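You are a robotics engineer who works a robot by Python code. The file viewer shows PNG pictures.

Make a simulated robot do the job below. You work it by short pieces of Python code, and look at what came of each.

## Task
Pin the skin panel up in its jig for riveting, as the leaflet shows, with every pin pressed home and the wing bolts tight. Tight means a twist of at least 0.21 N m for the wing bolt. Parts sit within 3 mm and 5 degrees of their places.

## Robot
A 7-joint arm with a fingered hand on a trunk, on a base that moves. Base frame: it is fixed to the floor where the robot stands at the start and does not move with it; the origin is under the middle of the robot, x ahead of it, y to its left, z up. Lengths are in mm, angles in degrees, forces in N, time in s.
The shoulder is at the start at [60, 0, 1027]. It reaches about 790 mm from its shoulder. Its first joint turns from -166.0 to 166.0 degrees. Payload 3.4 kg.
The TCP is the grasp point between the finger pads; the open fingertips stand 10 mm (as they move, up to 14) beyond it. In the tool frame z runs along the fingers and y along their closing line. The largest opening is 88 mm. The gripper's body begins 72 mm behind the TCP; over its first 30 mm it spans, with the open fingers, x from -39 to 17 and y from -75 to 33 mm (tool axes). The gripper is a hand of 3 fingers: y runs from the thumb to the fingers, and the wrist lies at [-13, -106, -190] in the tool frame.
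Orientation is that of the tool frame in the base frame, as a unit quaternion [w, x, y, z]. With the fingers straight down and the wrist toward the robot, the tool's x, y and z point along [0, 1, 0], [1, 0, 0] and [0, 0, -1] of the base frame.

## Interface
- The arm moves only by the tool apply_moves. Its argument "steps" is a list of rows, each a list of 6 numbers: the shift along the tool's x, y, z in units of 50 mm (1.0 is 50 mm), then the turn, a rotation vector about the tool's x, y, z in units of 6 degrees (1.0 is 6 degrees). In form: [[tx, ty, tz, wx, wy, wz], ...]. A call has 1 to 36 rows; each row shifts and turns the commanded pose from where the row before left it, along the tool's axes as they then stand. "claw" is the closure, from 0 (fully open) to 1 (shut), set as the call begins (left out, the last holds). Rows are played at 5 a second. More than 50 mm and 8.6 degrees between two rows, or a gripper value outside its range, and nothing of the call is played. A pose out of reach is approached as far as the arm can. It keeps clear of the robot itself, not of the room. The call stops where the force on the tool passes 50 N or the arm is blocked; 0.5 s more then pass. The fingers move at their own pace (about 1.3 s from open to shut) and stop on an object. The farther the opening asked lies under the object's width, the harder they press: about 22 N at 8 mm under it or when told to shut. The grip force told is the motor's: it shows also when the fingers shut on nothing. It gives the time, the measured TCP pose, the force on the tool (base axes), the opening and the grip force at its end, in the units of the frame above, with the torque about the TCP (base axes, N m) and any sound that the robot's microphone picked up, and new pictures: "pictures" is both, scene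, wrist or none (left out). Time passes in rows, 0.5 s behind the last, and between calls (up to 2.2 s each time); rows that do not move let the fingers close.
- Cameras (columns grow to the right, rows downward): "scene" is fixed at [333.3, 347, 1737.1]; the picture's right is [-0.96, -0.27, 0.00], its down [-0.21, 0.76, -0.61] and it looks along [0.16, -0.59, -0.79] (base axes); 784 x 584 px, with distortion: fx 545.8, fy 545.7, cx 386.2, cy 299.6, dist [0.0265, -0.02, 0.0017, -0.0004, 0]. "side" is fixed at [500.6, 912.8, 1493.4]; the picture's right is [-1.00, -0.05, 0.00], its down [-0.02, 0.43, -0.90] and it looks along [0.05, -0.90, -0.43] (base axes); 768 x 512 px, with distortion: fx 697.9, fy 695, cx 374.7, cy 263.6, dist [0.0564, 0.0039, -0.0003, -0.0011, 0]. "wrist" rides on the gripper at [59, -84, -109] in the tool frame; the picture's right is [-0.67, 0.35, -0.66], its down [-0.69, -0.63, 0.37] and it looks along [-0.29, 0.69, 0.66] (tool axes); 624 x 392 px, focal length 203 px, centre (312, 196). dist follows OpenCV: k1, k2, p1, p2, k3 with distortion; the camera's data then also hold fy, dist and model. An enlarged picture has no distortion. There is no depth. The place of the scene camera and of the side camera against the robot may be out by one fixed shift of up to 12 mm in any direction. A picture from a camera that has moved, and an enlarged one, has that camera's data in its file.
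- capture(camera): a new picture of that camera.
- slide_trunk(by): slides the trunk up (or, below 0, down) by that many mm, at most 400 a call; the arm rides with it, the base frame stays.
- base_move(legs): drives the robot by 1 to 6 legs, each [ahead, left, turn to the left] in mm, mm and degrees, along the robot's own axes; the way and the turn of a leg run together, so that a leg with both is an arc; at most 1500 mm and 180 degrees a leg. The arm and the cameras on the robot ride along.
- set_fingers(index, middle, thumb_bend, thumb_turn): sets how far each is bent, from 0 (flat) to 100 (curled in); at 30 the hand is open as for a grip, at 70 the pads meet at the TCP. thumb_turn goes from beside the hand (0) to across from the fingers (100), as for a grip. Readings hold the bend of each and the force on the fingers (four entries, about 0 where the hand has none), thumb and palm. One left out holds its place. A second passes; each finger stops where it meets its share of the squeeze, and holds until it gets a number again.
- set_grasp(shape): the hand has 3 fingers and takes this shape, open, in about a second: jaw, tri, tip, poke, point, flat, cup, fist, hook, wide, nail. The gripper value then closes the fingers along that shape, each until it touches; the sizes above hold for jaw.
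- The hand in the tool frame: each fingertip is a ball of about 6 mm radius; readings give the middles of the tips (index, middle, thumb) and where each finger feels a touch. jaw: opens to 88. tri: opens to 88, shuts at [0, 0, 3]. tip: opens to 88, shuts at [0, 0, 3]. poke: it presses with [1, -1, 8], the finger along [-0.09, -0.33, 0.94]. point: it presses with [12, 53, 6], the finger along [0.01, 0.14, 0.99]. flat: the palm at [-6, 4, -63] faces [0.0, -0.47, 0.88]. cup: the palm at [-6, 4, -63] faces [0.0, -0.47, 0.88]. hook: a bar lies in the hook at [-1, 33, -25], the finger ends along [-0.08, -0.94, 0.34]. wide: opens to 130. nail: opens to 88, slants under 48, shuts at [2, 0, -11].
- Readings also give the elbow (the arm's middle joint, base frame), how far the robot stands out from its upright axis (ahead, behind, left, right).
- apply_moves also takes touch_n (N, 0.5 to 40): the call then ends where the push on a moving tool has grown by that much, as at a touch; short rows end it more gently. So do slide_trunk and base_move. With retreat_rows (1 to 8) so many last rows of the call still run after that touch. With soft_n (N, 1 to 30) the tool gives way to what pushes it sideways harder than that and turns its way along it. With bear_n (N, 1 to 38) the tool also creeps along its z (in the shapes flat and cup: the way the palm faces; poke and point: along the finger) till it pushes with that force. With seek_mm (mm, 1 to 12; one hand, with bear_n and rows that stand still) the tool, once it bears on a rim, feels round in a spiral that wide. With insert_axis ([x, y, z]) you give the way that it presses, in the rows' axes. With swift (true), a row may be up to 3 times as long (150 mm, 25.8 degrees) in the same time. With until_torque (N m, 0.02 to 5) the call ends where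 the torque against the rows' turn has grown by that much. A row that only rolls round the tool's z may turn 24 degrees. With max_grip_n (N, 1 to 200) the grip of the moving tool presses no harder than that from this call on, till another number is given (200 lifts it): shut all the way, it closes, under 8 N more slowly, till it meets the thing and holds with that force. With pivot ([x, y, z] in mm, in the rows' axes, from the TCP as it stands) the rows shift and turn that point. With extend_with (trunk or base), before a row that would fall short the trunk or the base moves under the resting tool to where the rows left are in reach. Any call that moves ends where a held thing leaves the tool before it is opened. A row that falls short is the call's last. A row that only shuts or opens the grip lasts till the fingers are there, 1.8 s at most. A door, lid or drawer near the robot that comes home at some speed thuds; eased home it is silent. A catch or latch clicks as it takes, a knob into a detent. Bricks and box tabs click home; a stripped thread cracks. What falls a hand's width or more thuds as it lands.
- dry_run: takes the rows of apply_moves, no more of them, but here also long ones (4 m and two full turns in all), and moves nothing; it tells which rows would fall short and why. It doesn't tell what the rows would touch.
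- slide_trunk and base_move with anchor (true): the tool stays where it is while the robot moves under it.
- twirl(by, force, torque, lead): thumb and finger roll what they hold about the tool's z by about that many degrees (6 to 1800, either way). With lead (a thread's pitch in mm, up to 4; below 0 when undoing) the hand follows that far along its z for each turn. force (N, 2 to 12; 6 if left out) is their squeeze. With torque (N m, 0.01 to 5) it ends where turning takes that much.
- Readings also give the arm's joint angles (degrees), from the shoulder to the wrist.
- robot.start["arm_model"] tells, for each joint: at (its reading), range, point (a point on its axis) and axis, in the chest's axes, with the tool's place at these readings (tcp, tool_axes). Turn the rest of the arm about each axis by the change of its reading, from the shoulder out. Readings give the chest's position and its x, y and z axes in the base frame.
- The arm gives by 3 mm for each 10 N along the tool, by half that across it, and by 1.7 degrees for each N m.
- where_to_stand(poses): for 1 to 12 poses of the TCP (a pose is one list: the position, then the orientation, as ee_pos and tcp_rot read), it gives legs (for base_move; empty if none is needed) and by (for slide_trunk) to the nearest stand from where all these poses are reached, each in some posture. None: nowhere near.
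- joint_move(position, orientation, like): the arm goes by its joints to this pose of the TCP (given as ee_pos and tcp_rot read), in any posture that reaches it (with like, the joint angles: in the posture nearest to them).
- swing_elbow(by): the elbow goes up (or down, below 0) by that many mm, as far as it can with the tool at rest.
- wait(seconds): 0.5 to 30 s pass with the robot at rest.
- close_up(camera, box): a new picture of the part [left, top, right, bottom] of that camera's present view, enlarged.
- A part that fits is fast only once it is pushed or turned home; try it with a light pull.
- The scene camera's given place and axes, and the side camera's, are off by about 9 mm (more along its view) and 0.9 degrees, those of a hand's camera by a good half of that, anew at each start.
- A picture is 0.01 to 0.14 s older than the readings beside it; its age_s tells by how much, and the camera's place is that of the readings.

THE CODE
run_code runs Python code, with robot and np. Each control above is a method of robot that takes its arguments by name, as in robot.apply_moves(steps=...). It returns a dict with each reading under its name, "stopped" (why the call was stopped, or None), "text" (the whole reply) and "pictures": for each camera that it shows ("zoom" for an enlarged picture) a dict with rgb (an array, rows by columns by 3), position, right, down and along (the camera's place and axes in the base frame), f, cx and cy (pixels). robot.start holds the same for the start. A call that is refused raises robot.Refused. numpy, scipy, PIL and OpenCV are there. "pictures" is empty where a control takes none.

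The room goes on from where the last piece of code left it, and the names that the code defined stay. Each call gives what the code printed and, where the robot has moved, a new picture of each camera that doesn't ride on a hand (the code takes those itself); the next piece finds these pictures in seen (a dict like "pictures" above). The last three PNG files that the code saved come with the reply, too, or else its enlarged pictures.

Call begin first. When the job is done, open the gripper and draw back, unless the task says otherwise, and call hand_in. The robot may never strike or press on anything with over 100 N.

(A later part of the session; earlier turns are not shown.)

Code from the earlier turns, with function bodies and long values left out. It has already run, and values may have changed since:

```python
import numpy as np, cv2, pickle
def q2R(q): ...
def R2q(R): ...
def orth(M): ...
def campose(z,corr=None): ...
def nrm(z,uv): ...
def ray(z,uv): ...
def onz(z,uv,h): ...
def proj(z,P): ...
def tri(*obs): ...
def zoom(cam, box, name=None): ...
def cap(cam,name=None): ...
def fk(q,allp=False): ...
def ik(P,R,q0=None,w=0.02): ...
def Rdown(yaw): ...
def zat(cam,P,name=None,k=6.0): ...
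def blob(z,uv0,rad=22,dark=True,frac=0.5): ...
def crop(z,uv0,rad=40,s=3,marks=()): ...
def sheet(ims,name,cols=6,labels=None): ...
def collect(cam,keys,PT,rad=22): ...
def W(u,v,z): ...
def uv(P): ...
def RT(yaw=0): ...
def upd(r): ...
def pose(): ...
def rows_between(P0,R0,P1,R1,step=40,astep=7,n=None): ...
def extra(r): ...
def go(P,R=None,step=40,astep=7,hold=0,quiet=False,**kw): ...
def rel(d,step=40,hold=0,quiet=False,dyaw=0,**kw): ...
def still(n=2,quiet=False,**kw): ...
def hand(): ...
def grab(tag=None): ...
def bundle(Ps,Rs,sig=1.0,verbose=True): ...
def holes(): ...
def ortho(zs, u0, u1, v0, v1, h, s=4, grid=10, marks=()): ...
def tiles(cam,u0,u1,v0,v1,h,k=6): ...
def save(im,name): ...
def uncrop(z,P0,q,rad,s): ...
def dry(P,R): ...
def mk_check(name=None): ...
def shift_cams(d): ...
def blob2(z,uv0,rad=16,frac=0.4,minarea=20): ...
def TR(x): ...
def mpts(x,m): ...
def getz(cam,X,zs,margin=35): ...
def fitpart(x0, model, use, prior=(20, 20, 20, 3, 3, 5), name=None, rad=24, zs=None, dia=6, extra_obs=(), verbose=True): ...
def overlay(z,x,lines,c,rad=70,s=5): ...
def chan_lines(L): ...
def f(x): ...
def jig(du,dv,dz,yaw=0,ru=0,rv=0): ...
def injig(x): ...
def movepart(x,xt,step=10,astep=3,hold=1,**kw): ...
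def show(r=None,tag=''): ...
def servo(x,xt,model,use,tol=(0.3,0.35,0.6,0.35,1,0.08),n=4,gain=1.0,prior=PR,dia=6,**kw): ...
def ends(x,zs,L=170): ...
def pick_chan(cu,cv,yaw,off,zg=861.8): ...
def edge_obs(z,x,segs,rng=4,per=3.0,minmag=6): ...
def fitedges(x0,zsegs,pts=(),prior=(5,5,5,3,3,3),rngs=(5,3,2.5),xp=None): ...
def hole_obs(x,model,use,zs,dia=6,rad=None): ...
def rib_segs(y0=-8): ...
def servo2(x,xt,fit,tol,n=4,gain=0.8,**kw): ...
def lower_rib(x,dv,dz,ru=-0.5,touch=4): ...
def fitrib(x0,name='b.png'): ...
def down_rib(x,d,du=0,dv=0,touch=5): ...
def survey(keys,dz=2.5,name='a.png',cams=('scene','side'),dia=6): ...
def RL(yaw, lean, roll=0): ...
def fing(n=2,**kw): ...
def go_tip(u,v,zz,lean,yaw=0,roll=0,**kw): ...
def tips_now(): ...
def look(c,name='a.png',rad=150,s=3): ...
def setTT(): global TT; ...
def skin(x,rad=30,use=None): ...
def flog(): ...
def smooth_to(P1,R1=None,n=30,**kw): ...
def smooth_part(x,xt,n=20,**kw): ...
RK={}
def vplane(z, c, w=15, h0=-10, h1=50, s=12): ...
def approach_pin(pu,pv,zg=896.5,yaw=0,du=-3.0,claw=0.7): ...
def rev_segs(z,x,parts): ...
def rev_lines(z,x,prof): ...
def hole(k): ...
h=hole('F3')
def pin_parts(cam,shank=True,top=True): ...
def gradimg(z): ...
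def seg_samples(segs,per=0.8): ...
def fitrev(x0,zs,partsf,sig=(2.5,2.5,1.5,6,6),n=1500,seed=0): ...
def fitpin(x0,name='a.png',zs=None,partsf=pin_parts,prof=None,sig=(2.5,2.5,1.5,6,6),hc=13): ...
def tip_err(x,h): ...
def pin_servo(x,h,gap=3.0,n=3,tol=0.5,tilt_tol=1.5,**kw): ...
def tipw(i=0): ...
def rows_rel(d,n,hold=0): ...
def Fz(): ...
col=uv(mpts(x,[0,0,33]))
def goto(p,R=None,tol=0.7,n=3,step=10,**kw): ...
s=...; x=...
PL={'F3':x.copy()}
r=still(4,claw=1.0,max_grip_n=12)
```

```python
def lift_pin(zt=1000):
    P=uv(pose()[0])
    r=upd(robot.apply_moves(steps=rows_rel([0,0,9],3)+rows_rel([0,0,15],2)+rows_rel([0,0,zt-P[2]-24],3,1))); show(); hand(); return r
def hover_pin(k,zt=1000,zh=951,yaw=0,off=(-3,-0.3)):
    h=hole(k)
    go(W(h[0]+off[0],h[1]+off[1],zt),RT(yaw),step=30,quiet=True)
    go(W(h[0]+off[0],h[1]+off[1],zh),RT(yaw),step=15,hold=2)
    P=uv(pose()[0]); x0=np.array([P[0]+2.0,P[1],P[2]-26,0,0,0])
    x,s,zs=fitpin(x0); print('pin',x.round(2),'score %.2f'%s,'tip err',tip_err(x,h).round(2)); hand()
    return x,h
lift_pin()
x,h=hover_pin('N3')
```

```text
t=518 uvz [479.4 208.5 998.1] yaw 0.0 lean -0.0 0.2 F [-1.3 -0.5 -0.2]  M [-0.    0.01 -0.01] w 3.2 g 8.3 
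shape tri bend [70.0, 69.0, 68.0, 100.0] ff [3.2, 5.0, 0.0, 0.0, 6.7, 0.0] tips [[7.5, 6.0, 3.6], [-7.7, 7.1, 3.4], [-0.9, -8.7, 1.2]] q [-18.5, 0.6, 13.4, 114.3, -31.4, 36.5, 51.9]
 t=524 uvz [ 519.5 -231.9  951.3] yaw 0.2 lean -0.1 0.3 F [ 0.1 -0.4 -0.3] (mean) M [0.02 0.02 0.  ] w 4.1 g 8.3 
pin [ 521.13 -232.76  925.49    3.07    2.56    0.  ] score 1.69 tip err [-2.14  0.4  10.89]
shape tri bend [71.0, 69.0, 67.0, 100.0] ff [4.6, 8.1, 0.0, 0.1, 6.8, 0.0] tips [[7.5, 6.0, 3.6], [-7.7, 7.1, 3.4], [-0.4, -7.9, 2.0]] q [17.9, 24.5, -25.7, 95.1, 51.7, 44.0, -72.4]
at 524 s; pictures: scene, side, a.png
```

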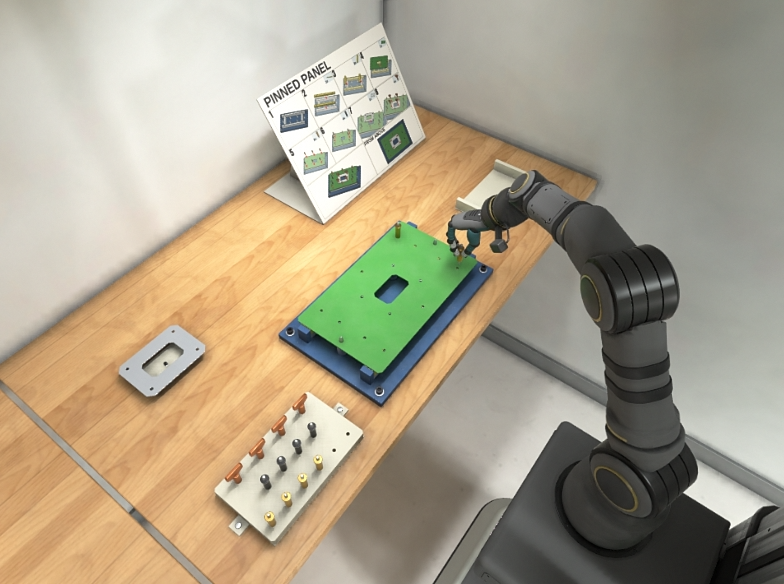

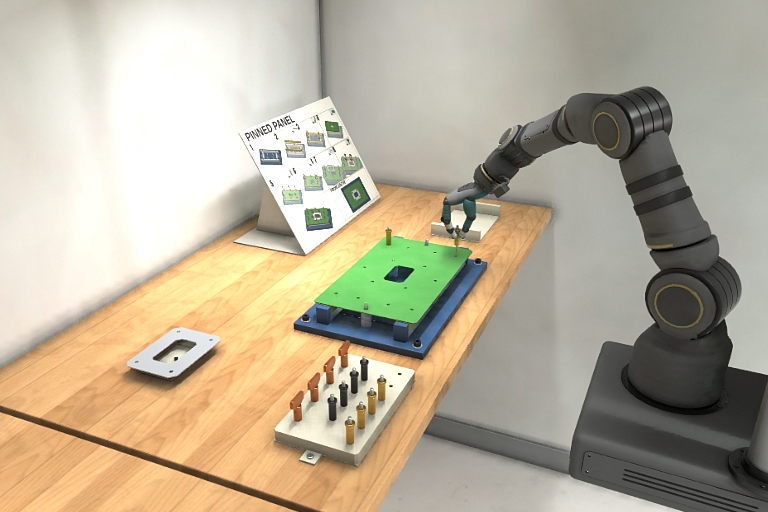

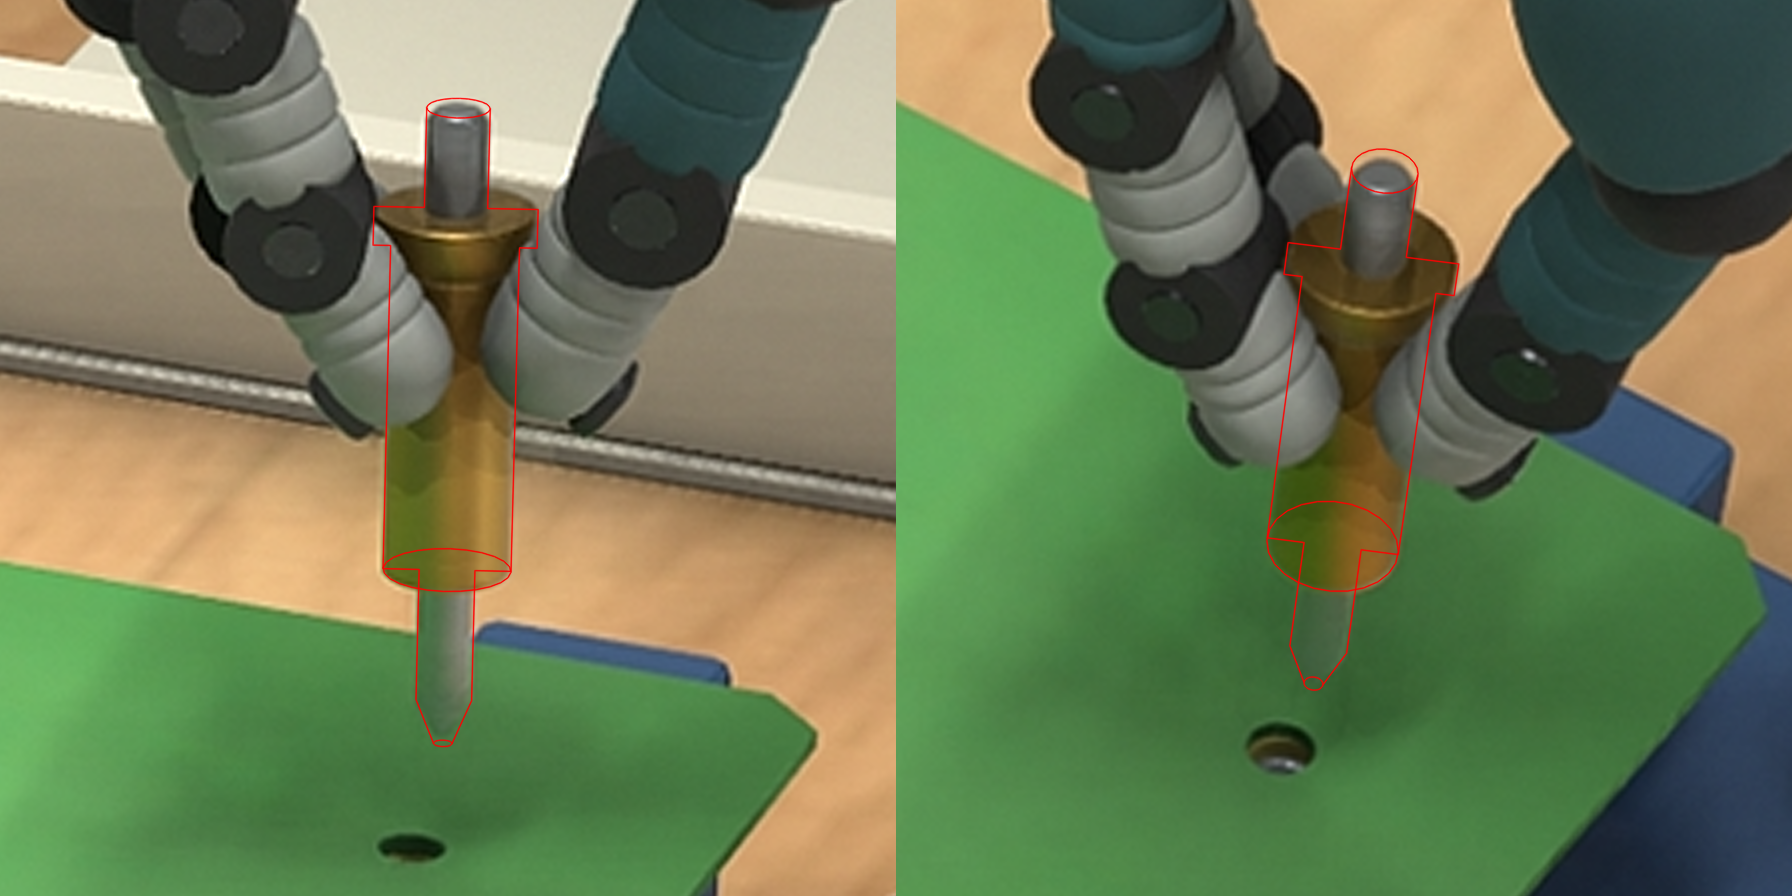

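```python
NS=lambda c:pin_parts(c,shank=False)
def heard(r): return [l for l in r['text'].split('\n') if l.startswith('heard')]
def insert_pin(x,h,grip=18,fmax=19):
    zhome=uv(pose()[0])[2]-(x[2]-h[2]); print('zhome %.1f'%zhome)
    d=x[2]-h[2]-4
    r=upd(robot.apply_moves(steps=rows_rel([0,0,-d],int(d/1.5)+1),touch_n=4)); show()
    dep=uv(pose()[0])[2]-zhome
    if dep>12.5: print('stopped high',dep); return False
    snap=bool(heard(r))
    if not snap: r=still(3,claw=1.0,max_grip_n=grip); snap=bool(heard(r))
    for i in range(16):
        if snap: break
        F=Fz(); lat=np.clip(F[:2]*0.12,-0.5,0.5)*(np.abs(F[:2])>1.2)
        r=upd(robot.apply_moves(steps=rows_rel([lat[0],lat[1],-1.6],2,2))); F=Fz(); dep=uv(pose()[0])[2]-zhome
        print('  left %.1f'%dep,'F',F.round(1),r['finger forces'][:2],r['finger forces'][4],r['bend'][:3],heard(r),r['stopped'] or '')
        snap=bool(heard(r))
        if r['stopped'] or dep<-3.5 or F[2]>fmax or np.hypot(*F[:2])>6: break
    return snap
x=pin_servo(x,h)
if np.hypot(*tip_err(x,h)[:2])<0.9:
    snap=insert_pin(x,h); print('snap',snap); show()
    x,s,zs=fitpin(np.r_[h+[0,0,1],0,0,0],partsf=NS,sig=(1.5,1.5,3,4,4)); print(x.round(2),s,'above skin',x[2]-h[2])
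```

```text
tip err [0.48 1.17 3.15] tilt [0.2 0.4] score 1.56 
tip err [ 0.02 -0.22  2.69] tilt [-0.2  0.1] score 1.58 
zhome 924.5
 t=528 uvz [ 521.6 -229.8  933.4] yaw -0.0 lean 2.5 -3.4 F [ 1.6 -1.3 -1.8]  M [-0.05 -0.02 -0.02] w 3.3 g 12.1 STOP:stopped in row 10: the force on the tool changed by as much as was asked; the commanded pose now lies on the row's line, as far along as the tool got
 t=529 uvz [ 521.8 -229.7  933.8] yaw 0.1 lean 2.6 -3.1 F [ 0.2 -1.2 -1.8] (mean) M [-0.05 -0.03  0.01] w 2.4 g 17.7 
  left 8.9 F [-0.2 -0.1  1.9] [9.2, 10.6] 13.3 [69.0, 71.0, 69.0] [] 
  left 6.7 F [ 0.  -0.9  3.2] [11.3, 13.6] 14.2 [66.0, 72.0, 69.0] [] 
  left 5.8 F [-0.7 -0.1  2.6] [11.7, 16.1] 14.9 [67.0, 72.0, 70.0] [] 
  left 5.2 F [-1.5 -0.8  3.5] [12.8, 16.7] 15.6 [67.0, 72.0, 70.0] [] 
  left 5.1 F [-1.5 -1.5  6.8] [12.8, 17.8] 16.0 [67.0, 72.0, 70.0] [] 
  left 4.8 F [-1.4 -1.5  9.8] [13.0, 18.4] 16.7 [68.0, 72.0, 70.0] [] 
  left 3.3 F [-2.1 -0.1 11.4] [11.0, 14.4] 16.2 [69.0, 71.0, 70.0] [] 
  left 3.3 F [-2.2 -3.3 12.7] [19.5, 24.1] 15.1 [71.0, 71.0, 70.0] [] 
  left 1.7 F [-3.1 -2.3 14.8] [24.9, 25.9] 14.8 [71.0, 71.0, 69.0] [] 
  left 0.7 F [-2.5 -3.6 15.9] [33.4, 36.3] 14.7 [70.0, 71.0, 69.0] [] 
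  left 0.3 F [-2.6 -2.7 18.4] [34.4, 36.5] 15.0 [70.0, 71.0, 69.0] [] 
  left -2.9 F [-2.8 -2.5 13.9] [28.6, 33.5] 14.4 [70.0, 71.0, 69.0] ['heard: snap'] 
snap True
 t=541 uvz [ 516.8 -232.9  921.6] yaw 0.0 lean 3.0 -3.5 F [-2.8 -2.5 13.9] (mean) M [-0.03 -0.09  0.05] w 1.4 g 18.0 
    heard: snap
[ 523.47 -232.43  898.75   -0.91    3.48    0.  ] 1.2315574161583167 above skin 0.11084336181170329
at 541 s; pictures: scene, side, a.png
```

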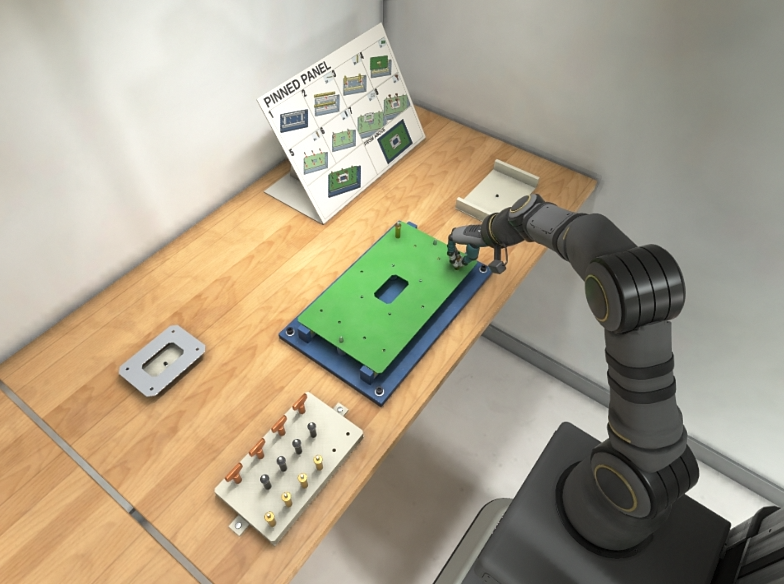

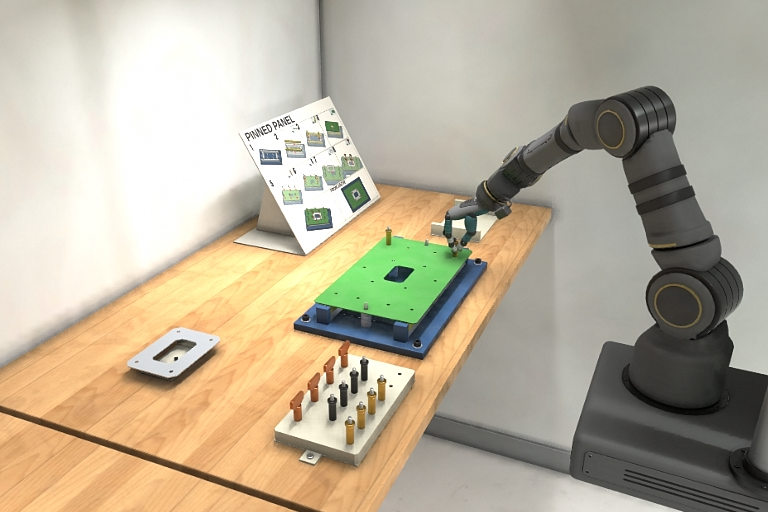

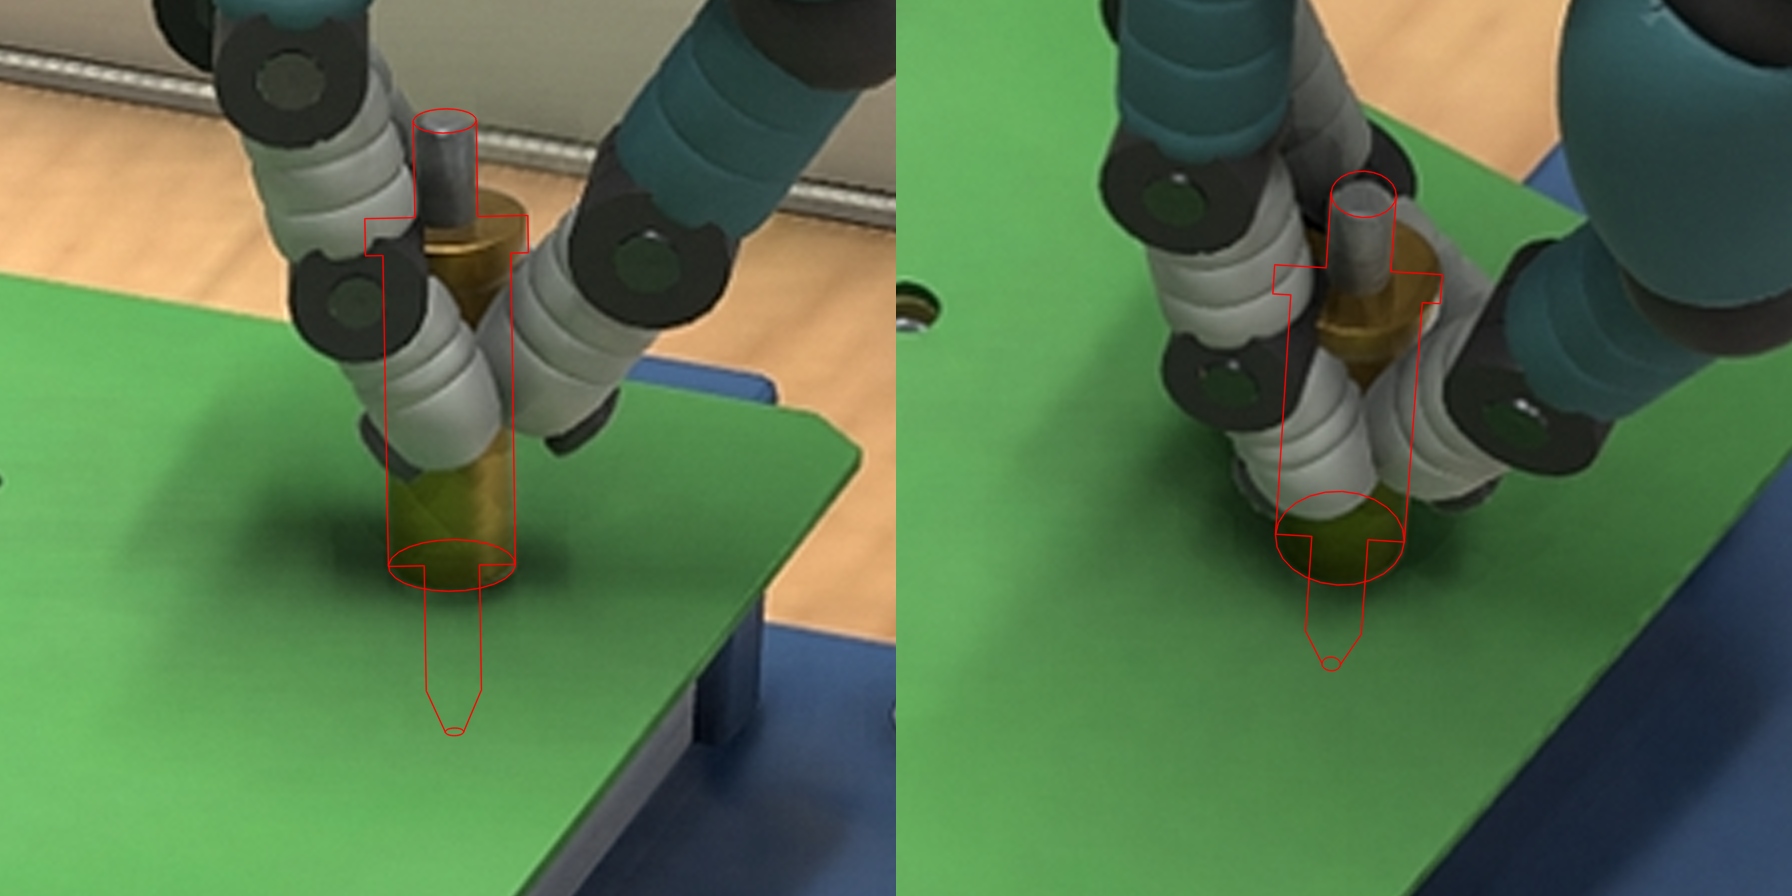

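```python
def release_pin(k,h,up=3.0):
    upd(robot.apply_moves(steps=rows_rel([0,0,up],2,1))); show()
    still(5,claw=0.65); hand()
    r=upd(robot.apply_moves(steps=rows_rel([0,0,30],10),touch_n=4)); show()
    if r['stopped']: return None
    upd(robot.apply_moves(steps=rows_rel([0,0,45],2,1)))
    x,s,zs=fitpin(np.r_[h,0,0,0],partsf=NS,sig=(1.5,1.5,2.5,4,4),name='b.png'); print(k,x.round(2),'score %.2f'%s,'above skin %.2f'%(x[2]-h[2])); PL[k]=x
    return x
release_pin('N3',h)
```

```text
t=542 uvz [ 516.8 -231.8  921.3] yaw 0.1 lean 2.9 -3.1 F [-4.4  0.2  6.7]  M [ 0.04 -0.   -0.01] w 2.3 g 18.1 
 t=545 uvz [ 518.1 -230.9  921.5] yaw -0.0 lean 2.7 -3.1 F [-4.9 -0.5 -0. ] (mean) M [-0.    0.01  0.  ] w 32.9 g 0.1 
shape tri bend [55.0, 55.0, 55.0, 100.0] ff [0.0, 0.0, 0.0, 0.0, 0.1, 0.1] tips [[6.8, 21.0, 3.3], [-6.6, 22.2, 3.6], [0.7, -22.0, 1.7]] q [20.4, 23.8, -21.5, 102.3, 59.9, 35.0, -84.3]
 t=548 uvz [ 519.7 -233.5  947.7] yaw -0.0 lean 2.7 -3.1 F [0.3 0.2 0.8]  M [-0.02  0.    0.03] w 32.9 g 0.0 
N3 [ 522.73 -232.63  899.      1.46    0.33    0.  ] score 1.56 above skin 0.36
at 549 s; pictures: scene, side, b.png
```

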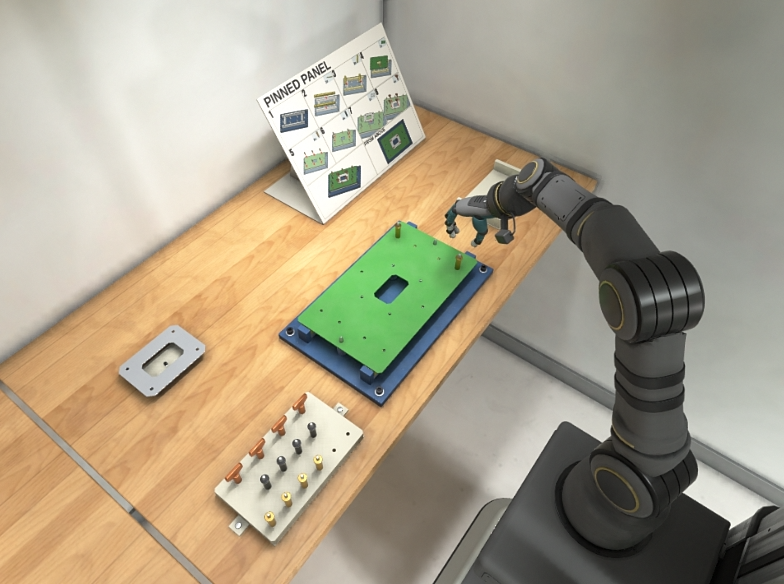

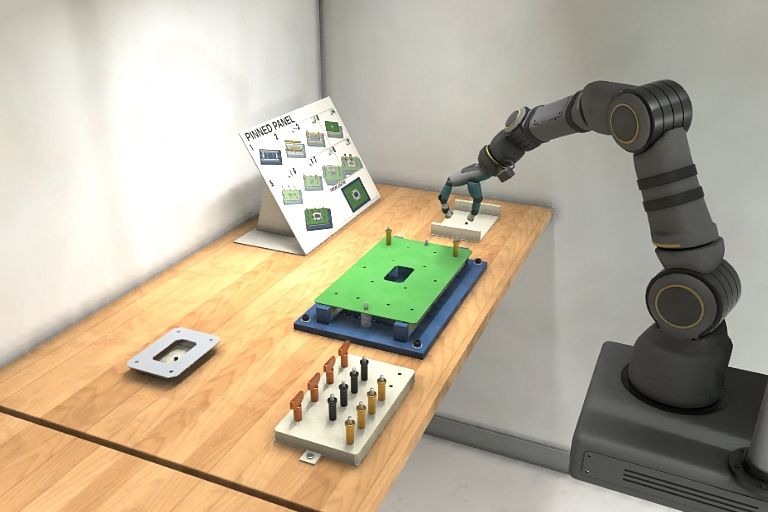

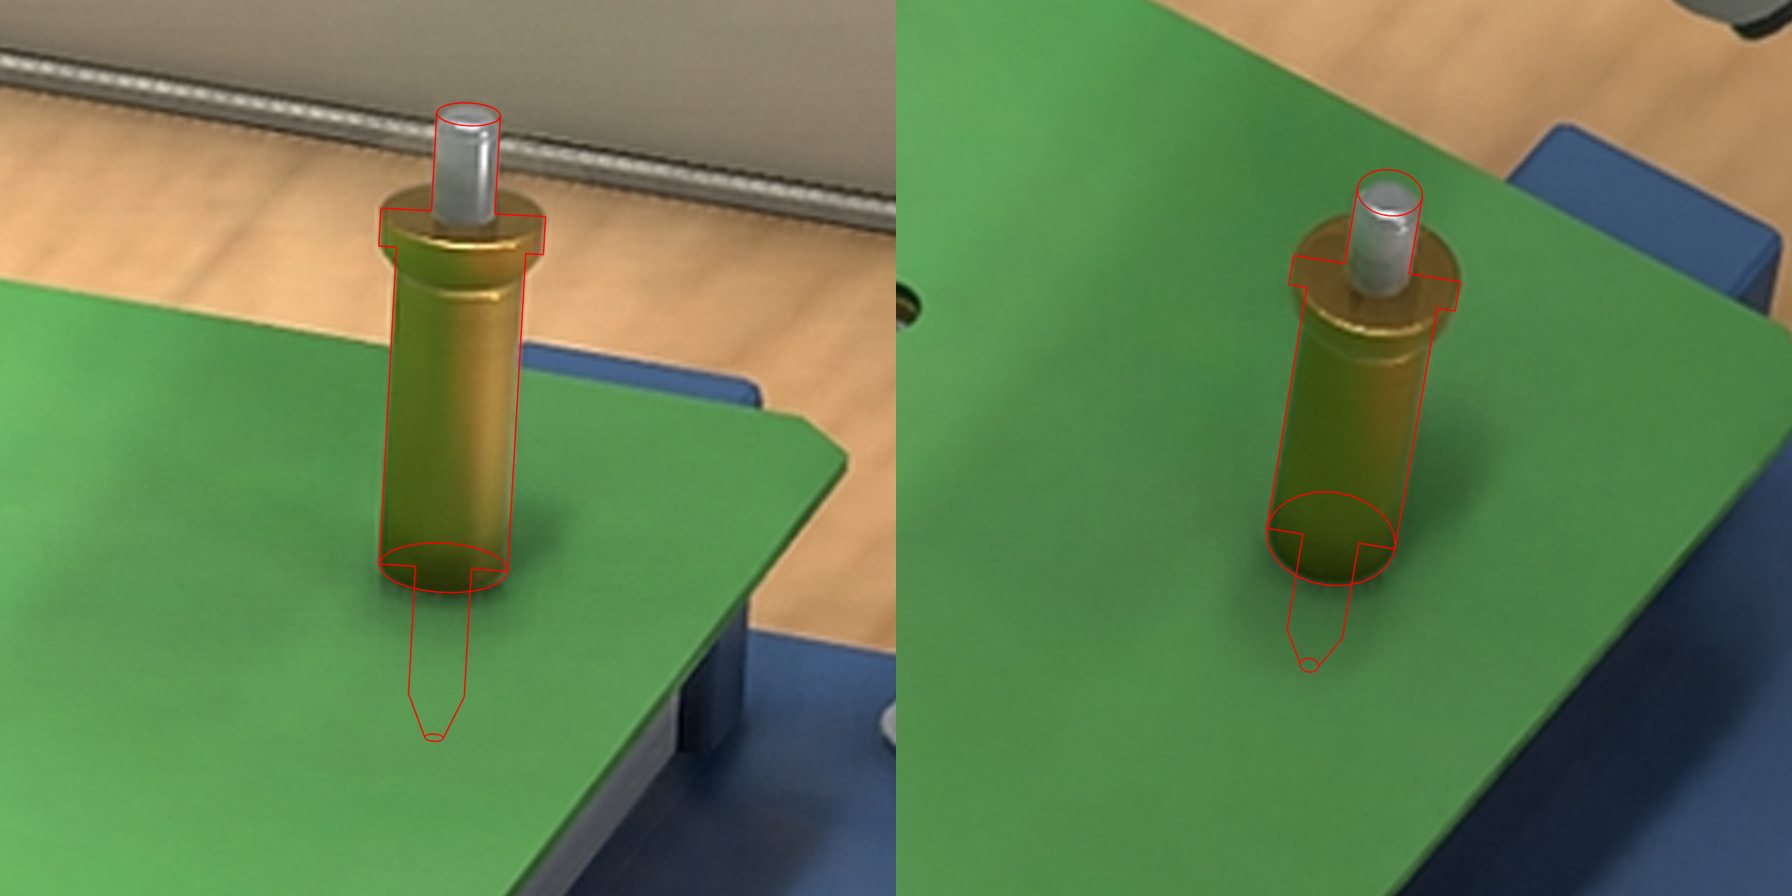

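```python
def pick_pin(pu,pv,zt=1000):
    x,s,_=fitpin(np.array([pu,pv,870,0,0,0]),name=None,partsf=NS,sig=(1.0,1.0,1,2,2)); c=uv(mpts(x,[0,0,22])); print('rack pin',x.round(2),'score %.2f'%s,c.round(2))
    if np.hypot(c[0]-pu,c[1]-pv)<1.2: pu,pv=(c[0]+pu)/2,(c[1]+pv)/2
    go(W(pu-3,pv,zt),RT(0),quiet=True,claw=0.7)
    r=approach_pin(pu,pv-0.4,du=-3.0)
    if r['stopped']: return False
    goto(np.array([pu-3,pv-0.4,896.5]),RT(0),tol=0.6,n=2) if np.linalg.norm(uv(pose()[0])-[pu-3,pv-0.4,896.5])>0.6 else None
    r=still(8,claw=1.0,max_grip_n=6,quiet=True)
    r=still(4,claw=1.0,max_grip_n=10); hand()
    ff=r['finger forces']
    if min(ff[0],ff[1])<1.0 or ff[4]<3: print('uneven grip'); return False
    lift_pin(zt); return True
if pick_pin(481.0,245.1):
    x,h=hover_pin('F2')
    x=pin_servo(x,h)
```

```text
rack pin [480.99 245.11 870.27  -0.09  -0.29   0.  ] score 2.12 [480.88 245.14 892.27]
 t=557 uvz [478.2 245.4 896.6] yaw 0.1 lean -0.1 -0.2 F [ 0.7  0.3 -0.8]  M [ 0.02 -0.02 -0.02] w 26.9 g 0.0 
 t=558 uvz [477.8 244.4 896.6] yaw 0.0 lean -0.1 0.3 F [-0.2 -0.4 -0.9]  M [-0.01  0.05  0.02] w 26.9 g 0.0 
 t=562 uvz [479.1 244.7 897. ] yaw 0.0 lean 0.0 0.3 F [ 0.4  0.2 -0.3] (mean) M [ 0.02 -0.02  0.  ] w 3.3 g 8.0 
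shape tri bend [69.0, 69.0, 68.0, 100.0] ff [3.0, 3.5, 0.0, 0.0, 6.3, 0.0] tips [[6.5, 7.5, 3.3], [-8.6, 5.6, 3.5], [0.3, -8.7, 2.0]] q [-22.3, 15.1, 15.7, 117.8, -59.5, 28.5, 84.7]
 t=564 uvz [ 478.6  242.9 1000. ] yaw 0.0 lean 0.0 0.3 F [ 0.7 -0.5 -0.1]  M [ 0.01  0.   -0.04] w 2.7 g 7.9 
shape tri bend [69.0, 69.0, 68.0, 100.0] ff [4.7, 5.1, 0.0, 0.0, 7.0, 0.0] tips [[6.8, 7.5, 3.9], [-7.3, 6.1, 2.8], [0.3, -8.7, 2.0]] q [-17.0, 4.4, 20.5, 109.8, -35.6, 40.1, 58.6]
 t=570 uvz [ 669.4 -107.   951.1] yaw 0.1 lean 0.1 -0.1 F [ 0.2  0.  -0.5] (mean) M [ 0.01 -0.01 -0.01] w 2.8 g 9.0 
pin [ 670.77 -104.95  924.29    1.76    2.08    0.  ] score 1.74 tip err [-2.03  2.44  9.22]
shape tri bend [70.0, 69.0, 68.0, 100.0] ff [5.3, 4.8, 0.1, 0.1, 7.8, 0.1] tips [[7.7, 6.0, 2.4], [-7.2, 6.1, 3.5], [0.3, -8.7, 2.0]] q [23.7, 39.3, 12.4, 70.1, 4.6, 35.6, -20.4]
tip err [-1.52  0.09  3.59] tilt [-0.2  0.5] score 1.62 
tip err [0.73 0.02 3.12] tilt [ 0.1 -0. ] score 1.62 
tip err [0.29 0.08 3.04] tilt [ 0.  -0.2] score 1.61
at 572 s; pictures: scene, side, a.png
```

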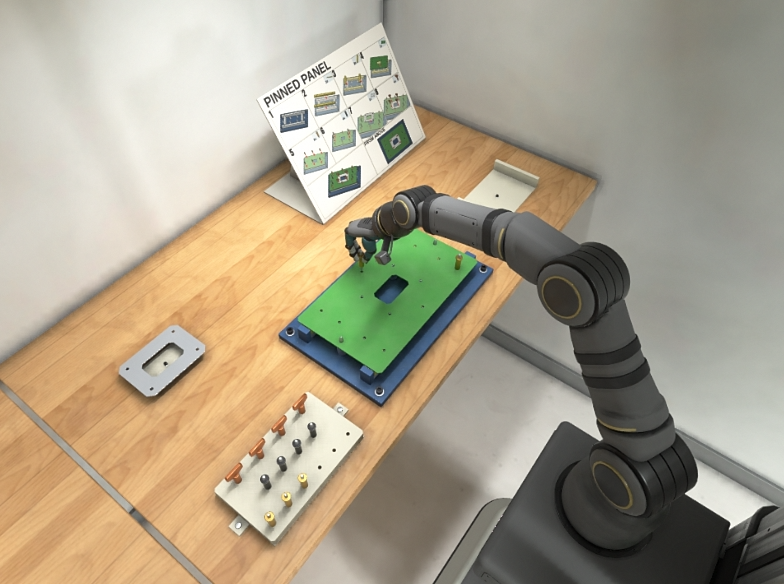

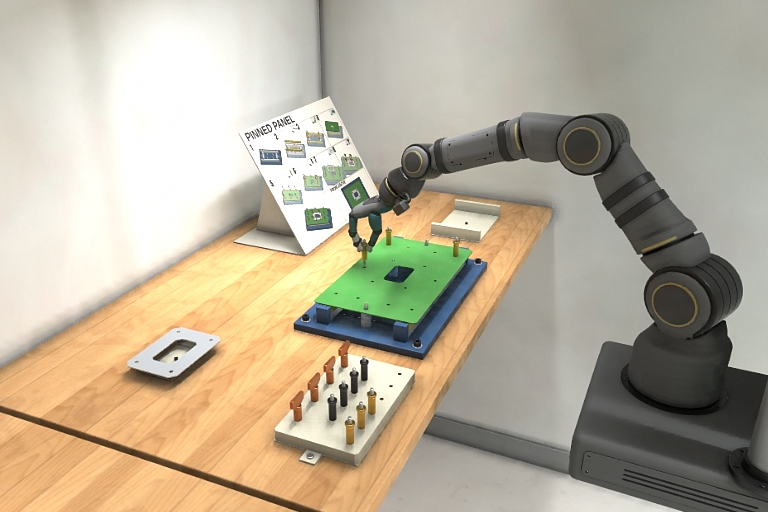

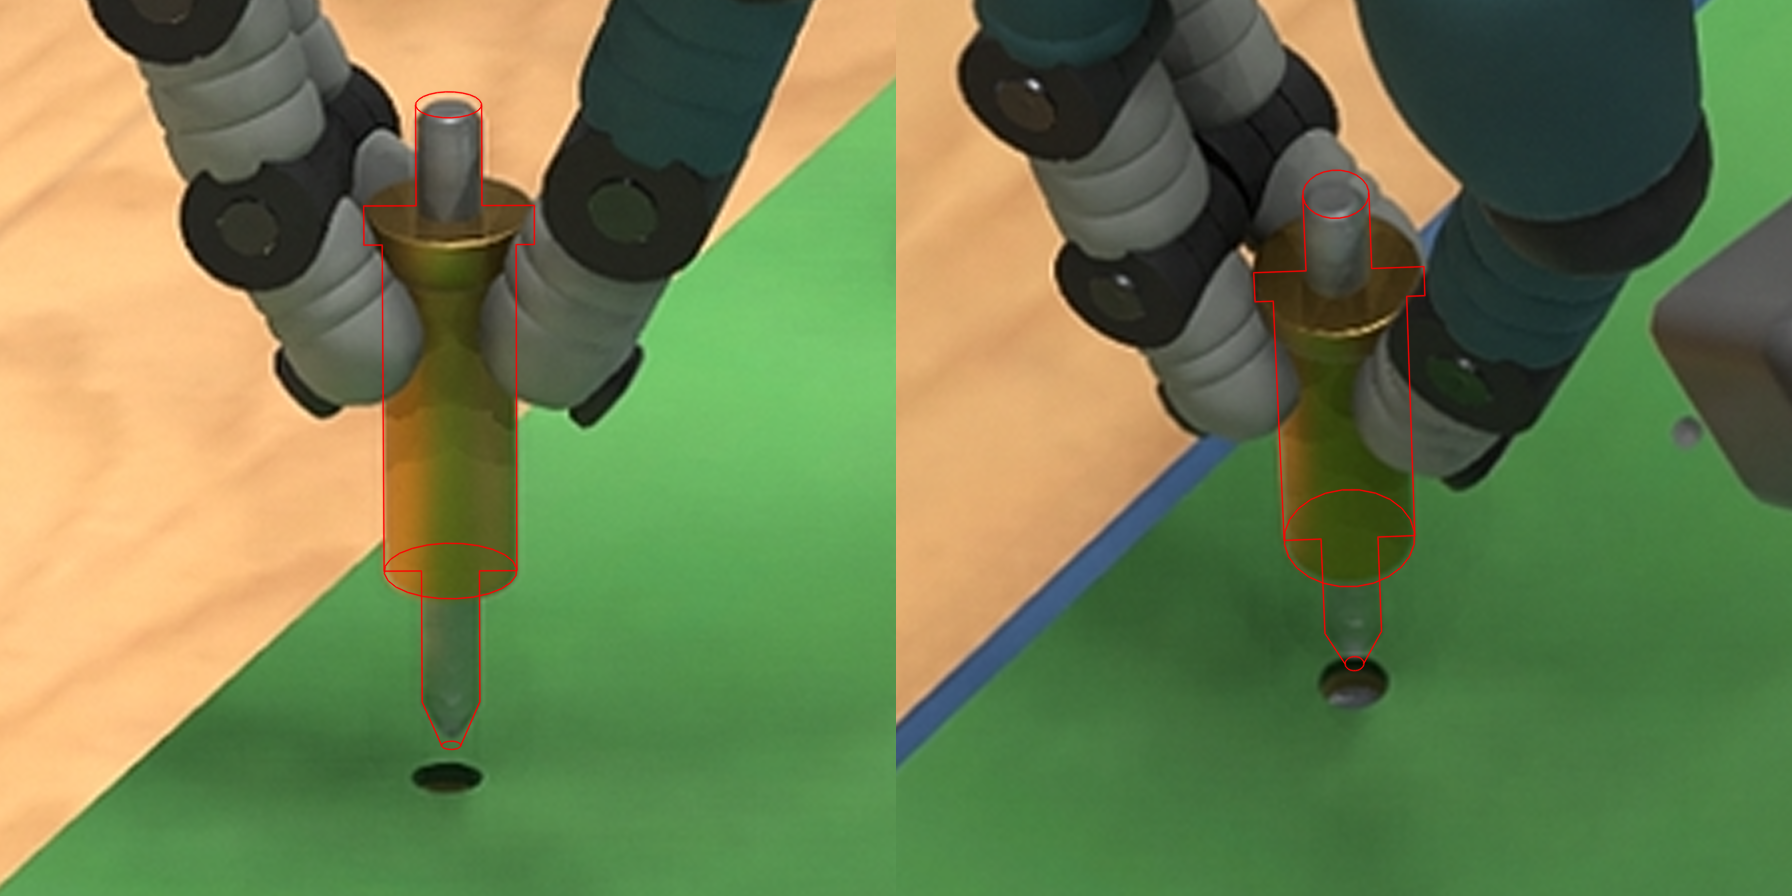

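```python
snap=insert_pin(x,h,grip=16,fmax=21); print('snap',snap); show()
if snap: release_pin('F2',h)
else:
    x,s,zs=fitpin(np.r_[h+[0,0,2],0,0,0],partsf=NS,sig=(1.5,1.5,3,4,4)); print(x.round(2),s,'above skin',x[2]-h[2])
```

```text
zhome 925.9
 t=574 uvz [ 670.  -108.2  936.4] yaw 0.3 lean 2.5 -1.7 F [0.2 0.4 0.1]  M [-0.02 -0.02  0.03] w 4.1 g 10.4 STOP:stopped in row 11: the force on the tool changed by as much as was asked; the commanded pose now lies on the row's line, as far along as the tool got
 t=575 uvz [ 670.4 -109.5  935.1] yaw 0.2 lean 2.6 -1.6 F [ 0.5 -0.2 -0.1] (mean) M [-0.02 -0.02  0.01] w 2.4 g 16.8 
  left 9.1 F [ 1.7 -0.9  2.6] [14.3, 14.3] 14.5 [69.0, 70.0, 68.0] [] 
  left 8.9 F [ 1.  -0.3  4.2] [14.0, 14.3] 14.7 [69.0, 70.0, 68.0] [] 
  left 6.8 F [ 1.4 -0.7  2.9] [14.1, 14.0] 14.7 [69.0, 70.0, 68.0] [] 
  left 5.2 F [ 1.3 -0.5  4.8] [14.0, 14.2] 14.8 [69.0, 70.0, 68.0] [] 
  left 5.3 F [ 0.7 -1.   6.7] [11.0, 12.7] 15.1 [70.0, 70.0, 68.0] [] 
  left 5.0 F [ 0.9 -1.   7.6] [10.9, 12.0] 14.6 [70.0, 70.0, 68.0] [] 
  left 4.2 F [-0.  -0.5 10.2] [11.5, 11.3] 15.5 [70.0, 70.0, 68.0] [] 
  left 4.0 F [ 0.1 -0.  11.2] [11.6, 11.7] 15.5 [70.0, 70.0, 68.0] [] 
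  left 3.0 F [ 0.7 -0.3 12.9] [12.1, 11.7] 16.0 [70.0, 70.0, 68.0] [] 
  left -1.4 F [-0.1  0.2  9.8] [12.0, 10.7] 15.9 [70.0, 70.0, 68.0] ['heard: snap'] 
snap True
 t=584 uvz [ 670.9 -108.5  924.5] yaw 0.2 lean 2.7 -1.7 F [-0.1  0.2  9.8] (mean) M [ 0.02 -0.02 -0.01] w 2.8 g 15.8 
    heard: snap
 t=585 uvz [ 670.7 -108.5  924.8] yaw 0.1 lean 2.5 -1.6 F [-0.1  1.3  5.9]  M [ 0.02 -0.02 -0.01] w 3.0 g 15.9 
 t=588 uvz [ 670.7 -108.3  924.7] yaw 0.2 lean 2.5 -1.6 F [-0.2 -0.1  0.2] (mean) M [ 0.02 -0.02  0.01] w 31.2 g 0.1 
shape tri bend [56.0, 56.0, 56.0, 100.0] ff [0.0, 0.0, 0.1, 0.0, 0.0, 0.0] tips [[8.4, 21.0, 3.3], [-7.0, 21.6, 2.1], [0.4, -21.9, 2.2]] q [24.3, 39.6, 12.7, 75.5, 4.6, 27.4, -22.0]
 t=590 uvz [ 671.  -109.1  951.9] yaw 0.2 lean 2.5 -1.6 F [-0.4  0.2  0.4]  M [0.03 0.01 0.01] w 31.2 g 0.1 
F2 [ 672.58 -107.02  899.29    1.75    0.56    0.  ] score 1.88 above skin 0.21
at 592 s; pictures: scene, side, b.png
```

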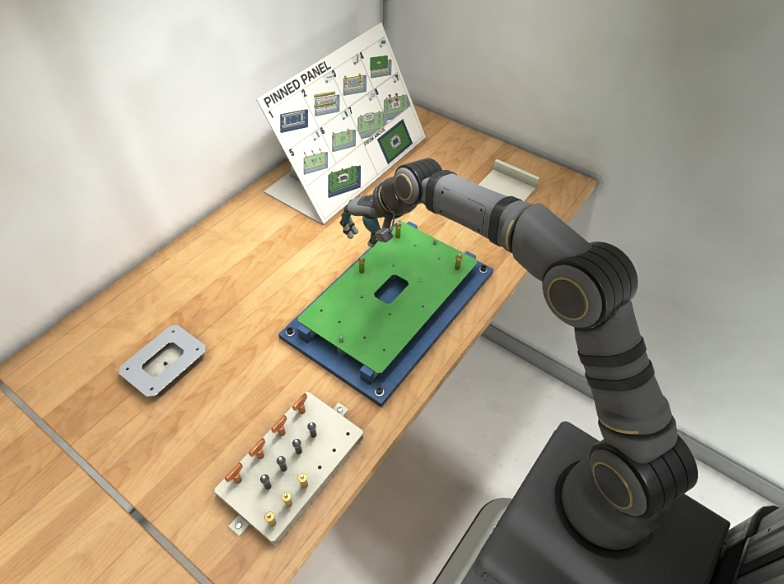

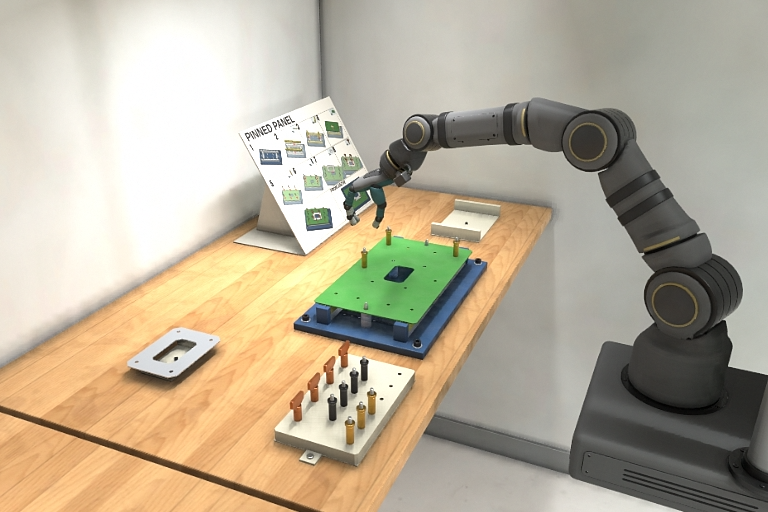

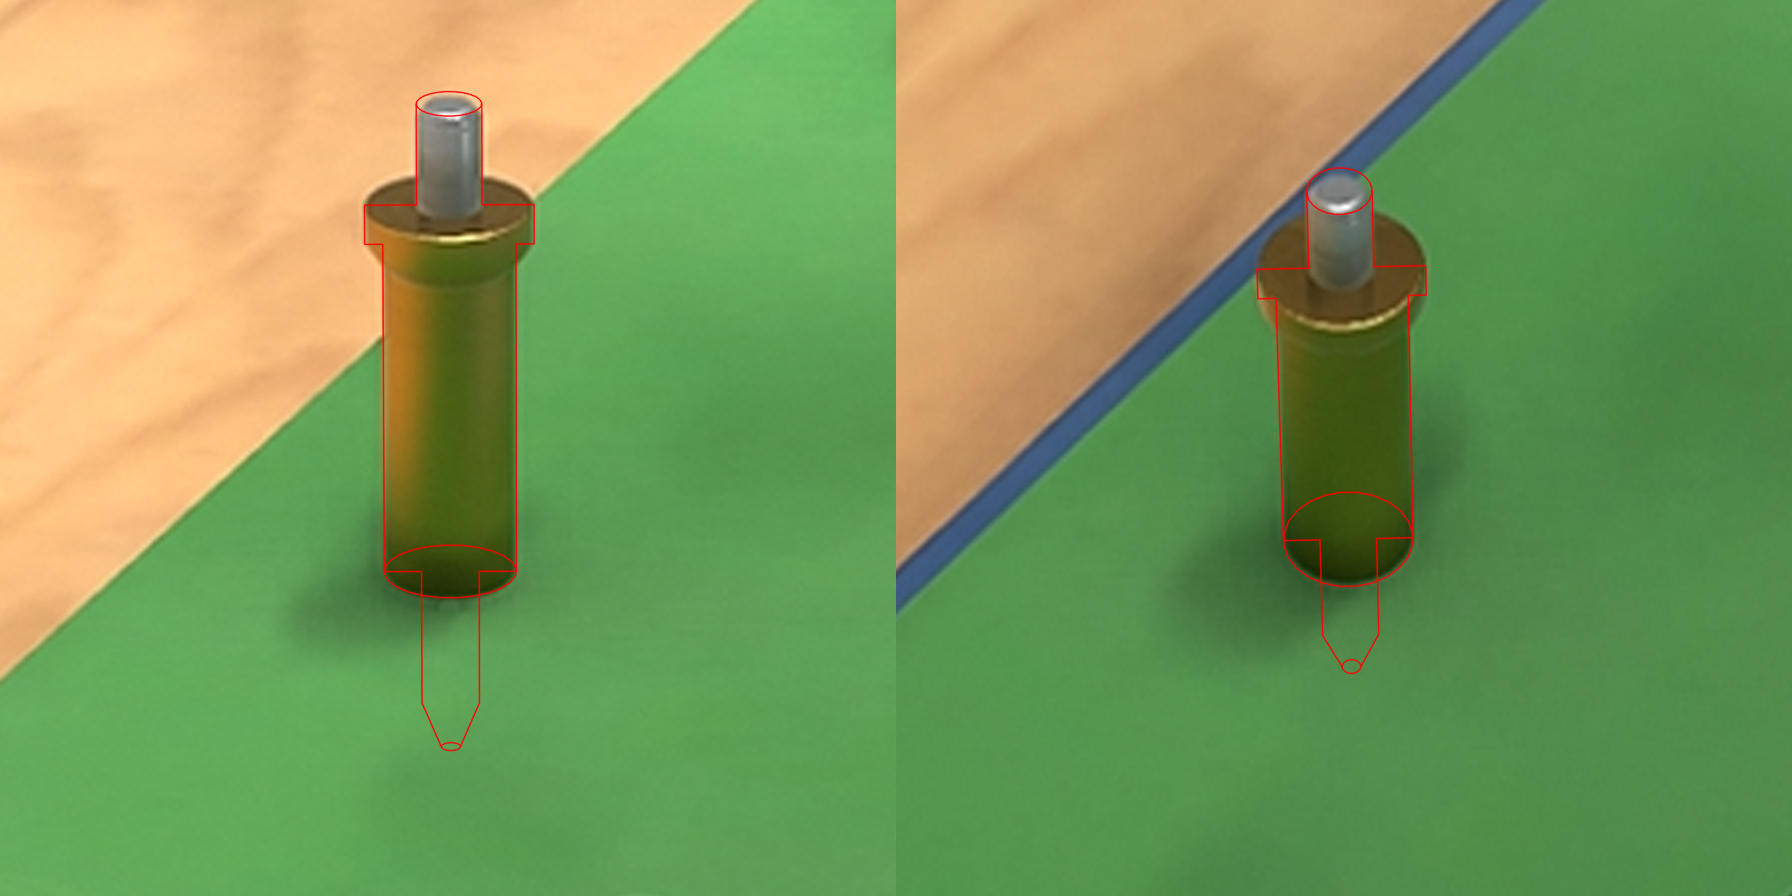

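```python
if pick_pin(481.0,281.2):
    x,h=hover_pin('N2')
    x=pin_servo(x,h)
```

```text
rack pin [480.89 281.16 870.31  -0.08  -0.25   0.  ] score 2.11 [480.79 281.19 892.31]
 t=600 uvz [477.5 281.  896.6] yaw -0.1 lean -0.2 0.3 F [-0.4 -1.2 -1.4]  M [ 0.02  0.02 -0.02] w 25.1 g 0.0 
 t=603 uvz [477.5 281.  896.5] yaw -0.1 lean -0.1 0.1 F [ 0.5  0.2 -0.1] (mean) M [-0.01 -0.01 -0.02] w 4.2 g 9.9 
shape tri bend [70.0, 67.0, 69.0, 100.0] ff [3.7, 7.7, 0.1, 0.0, 8.5, 0.0] tips [[7.1, 4.9, 3.4], [-8.4, 10.9, 2.7], [0.1, -7.1, 2.6]] q [-33.9, 19.0, 8.6, 111.9, -55.5, 31.7, 84.8]
 t=605 uvz [477.1 281.4 999.2] yaw -0.1 lean -0.2 0.1 F [-0.1 -0.7 -0.5]  M [0.01 0.   0.  ] w 2.7 g 6.9 
shape tri bend [70.0, 67.0, 69.0, 100.0] ff [0.9, 5.8, 0.0, 0.0, 6.4, 0.0] tips [[8.3, 4.3, 3.2], [-8.5, 9.1, 2.5], [0.1, -7.1, 2.6]] q [-29.2, 9.4, 13.5, 103.8, -37.9, 44.1, 63.8]
 t=611 uvz [ 518.9 -105.6  947.9] yaw 0.0 lean -0.1 0.3 F [ 0.2  0.1 -0.1] (mean) M [-0.   -0.04  0.03] w 2.3 g 7.4 
pin [ 521.83 -105.96  921.41    2.72    1.49    0.  ] score 1.57 tip err [-0.8   2.11  6.66]
shape tri bend [70.0, 67.0, 69.0, 100.0] ff [2.8, 7.6, 0.1, 0.0, 6.5, 0.0] tips [[6.8, 5.4, 2.6], [-6.9, 10.1, 2.8], [-1.2, -7.0, 1.7]] q [2.0, 10.0, -22.4, 113.8, 40.7, 28.2, -55.0]
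tip err [0.82 0.23 3.28] tilt [-0.5 -0.1] score 1.59 
tip err [ 0.13 -0.09  2.79] tilt [-0.  -0.2] score 1.63
at 612 s; pictures: scene, side, a.png
```

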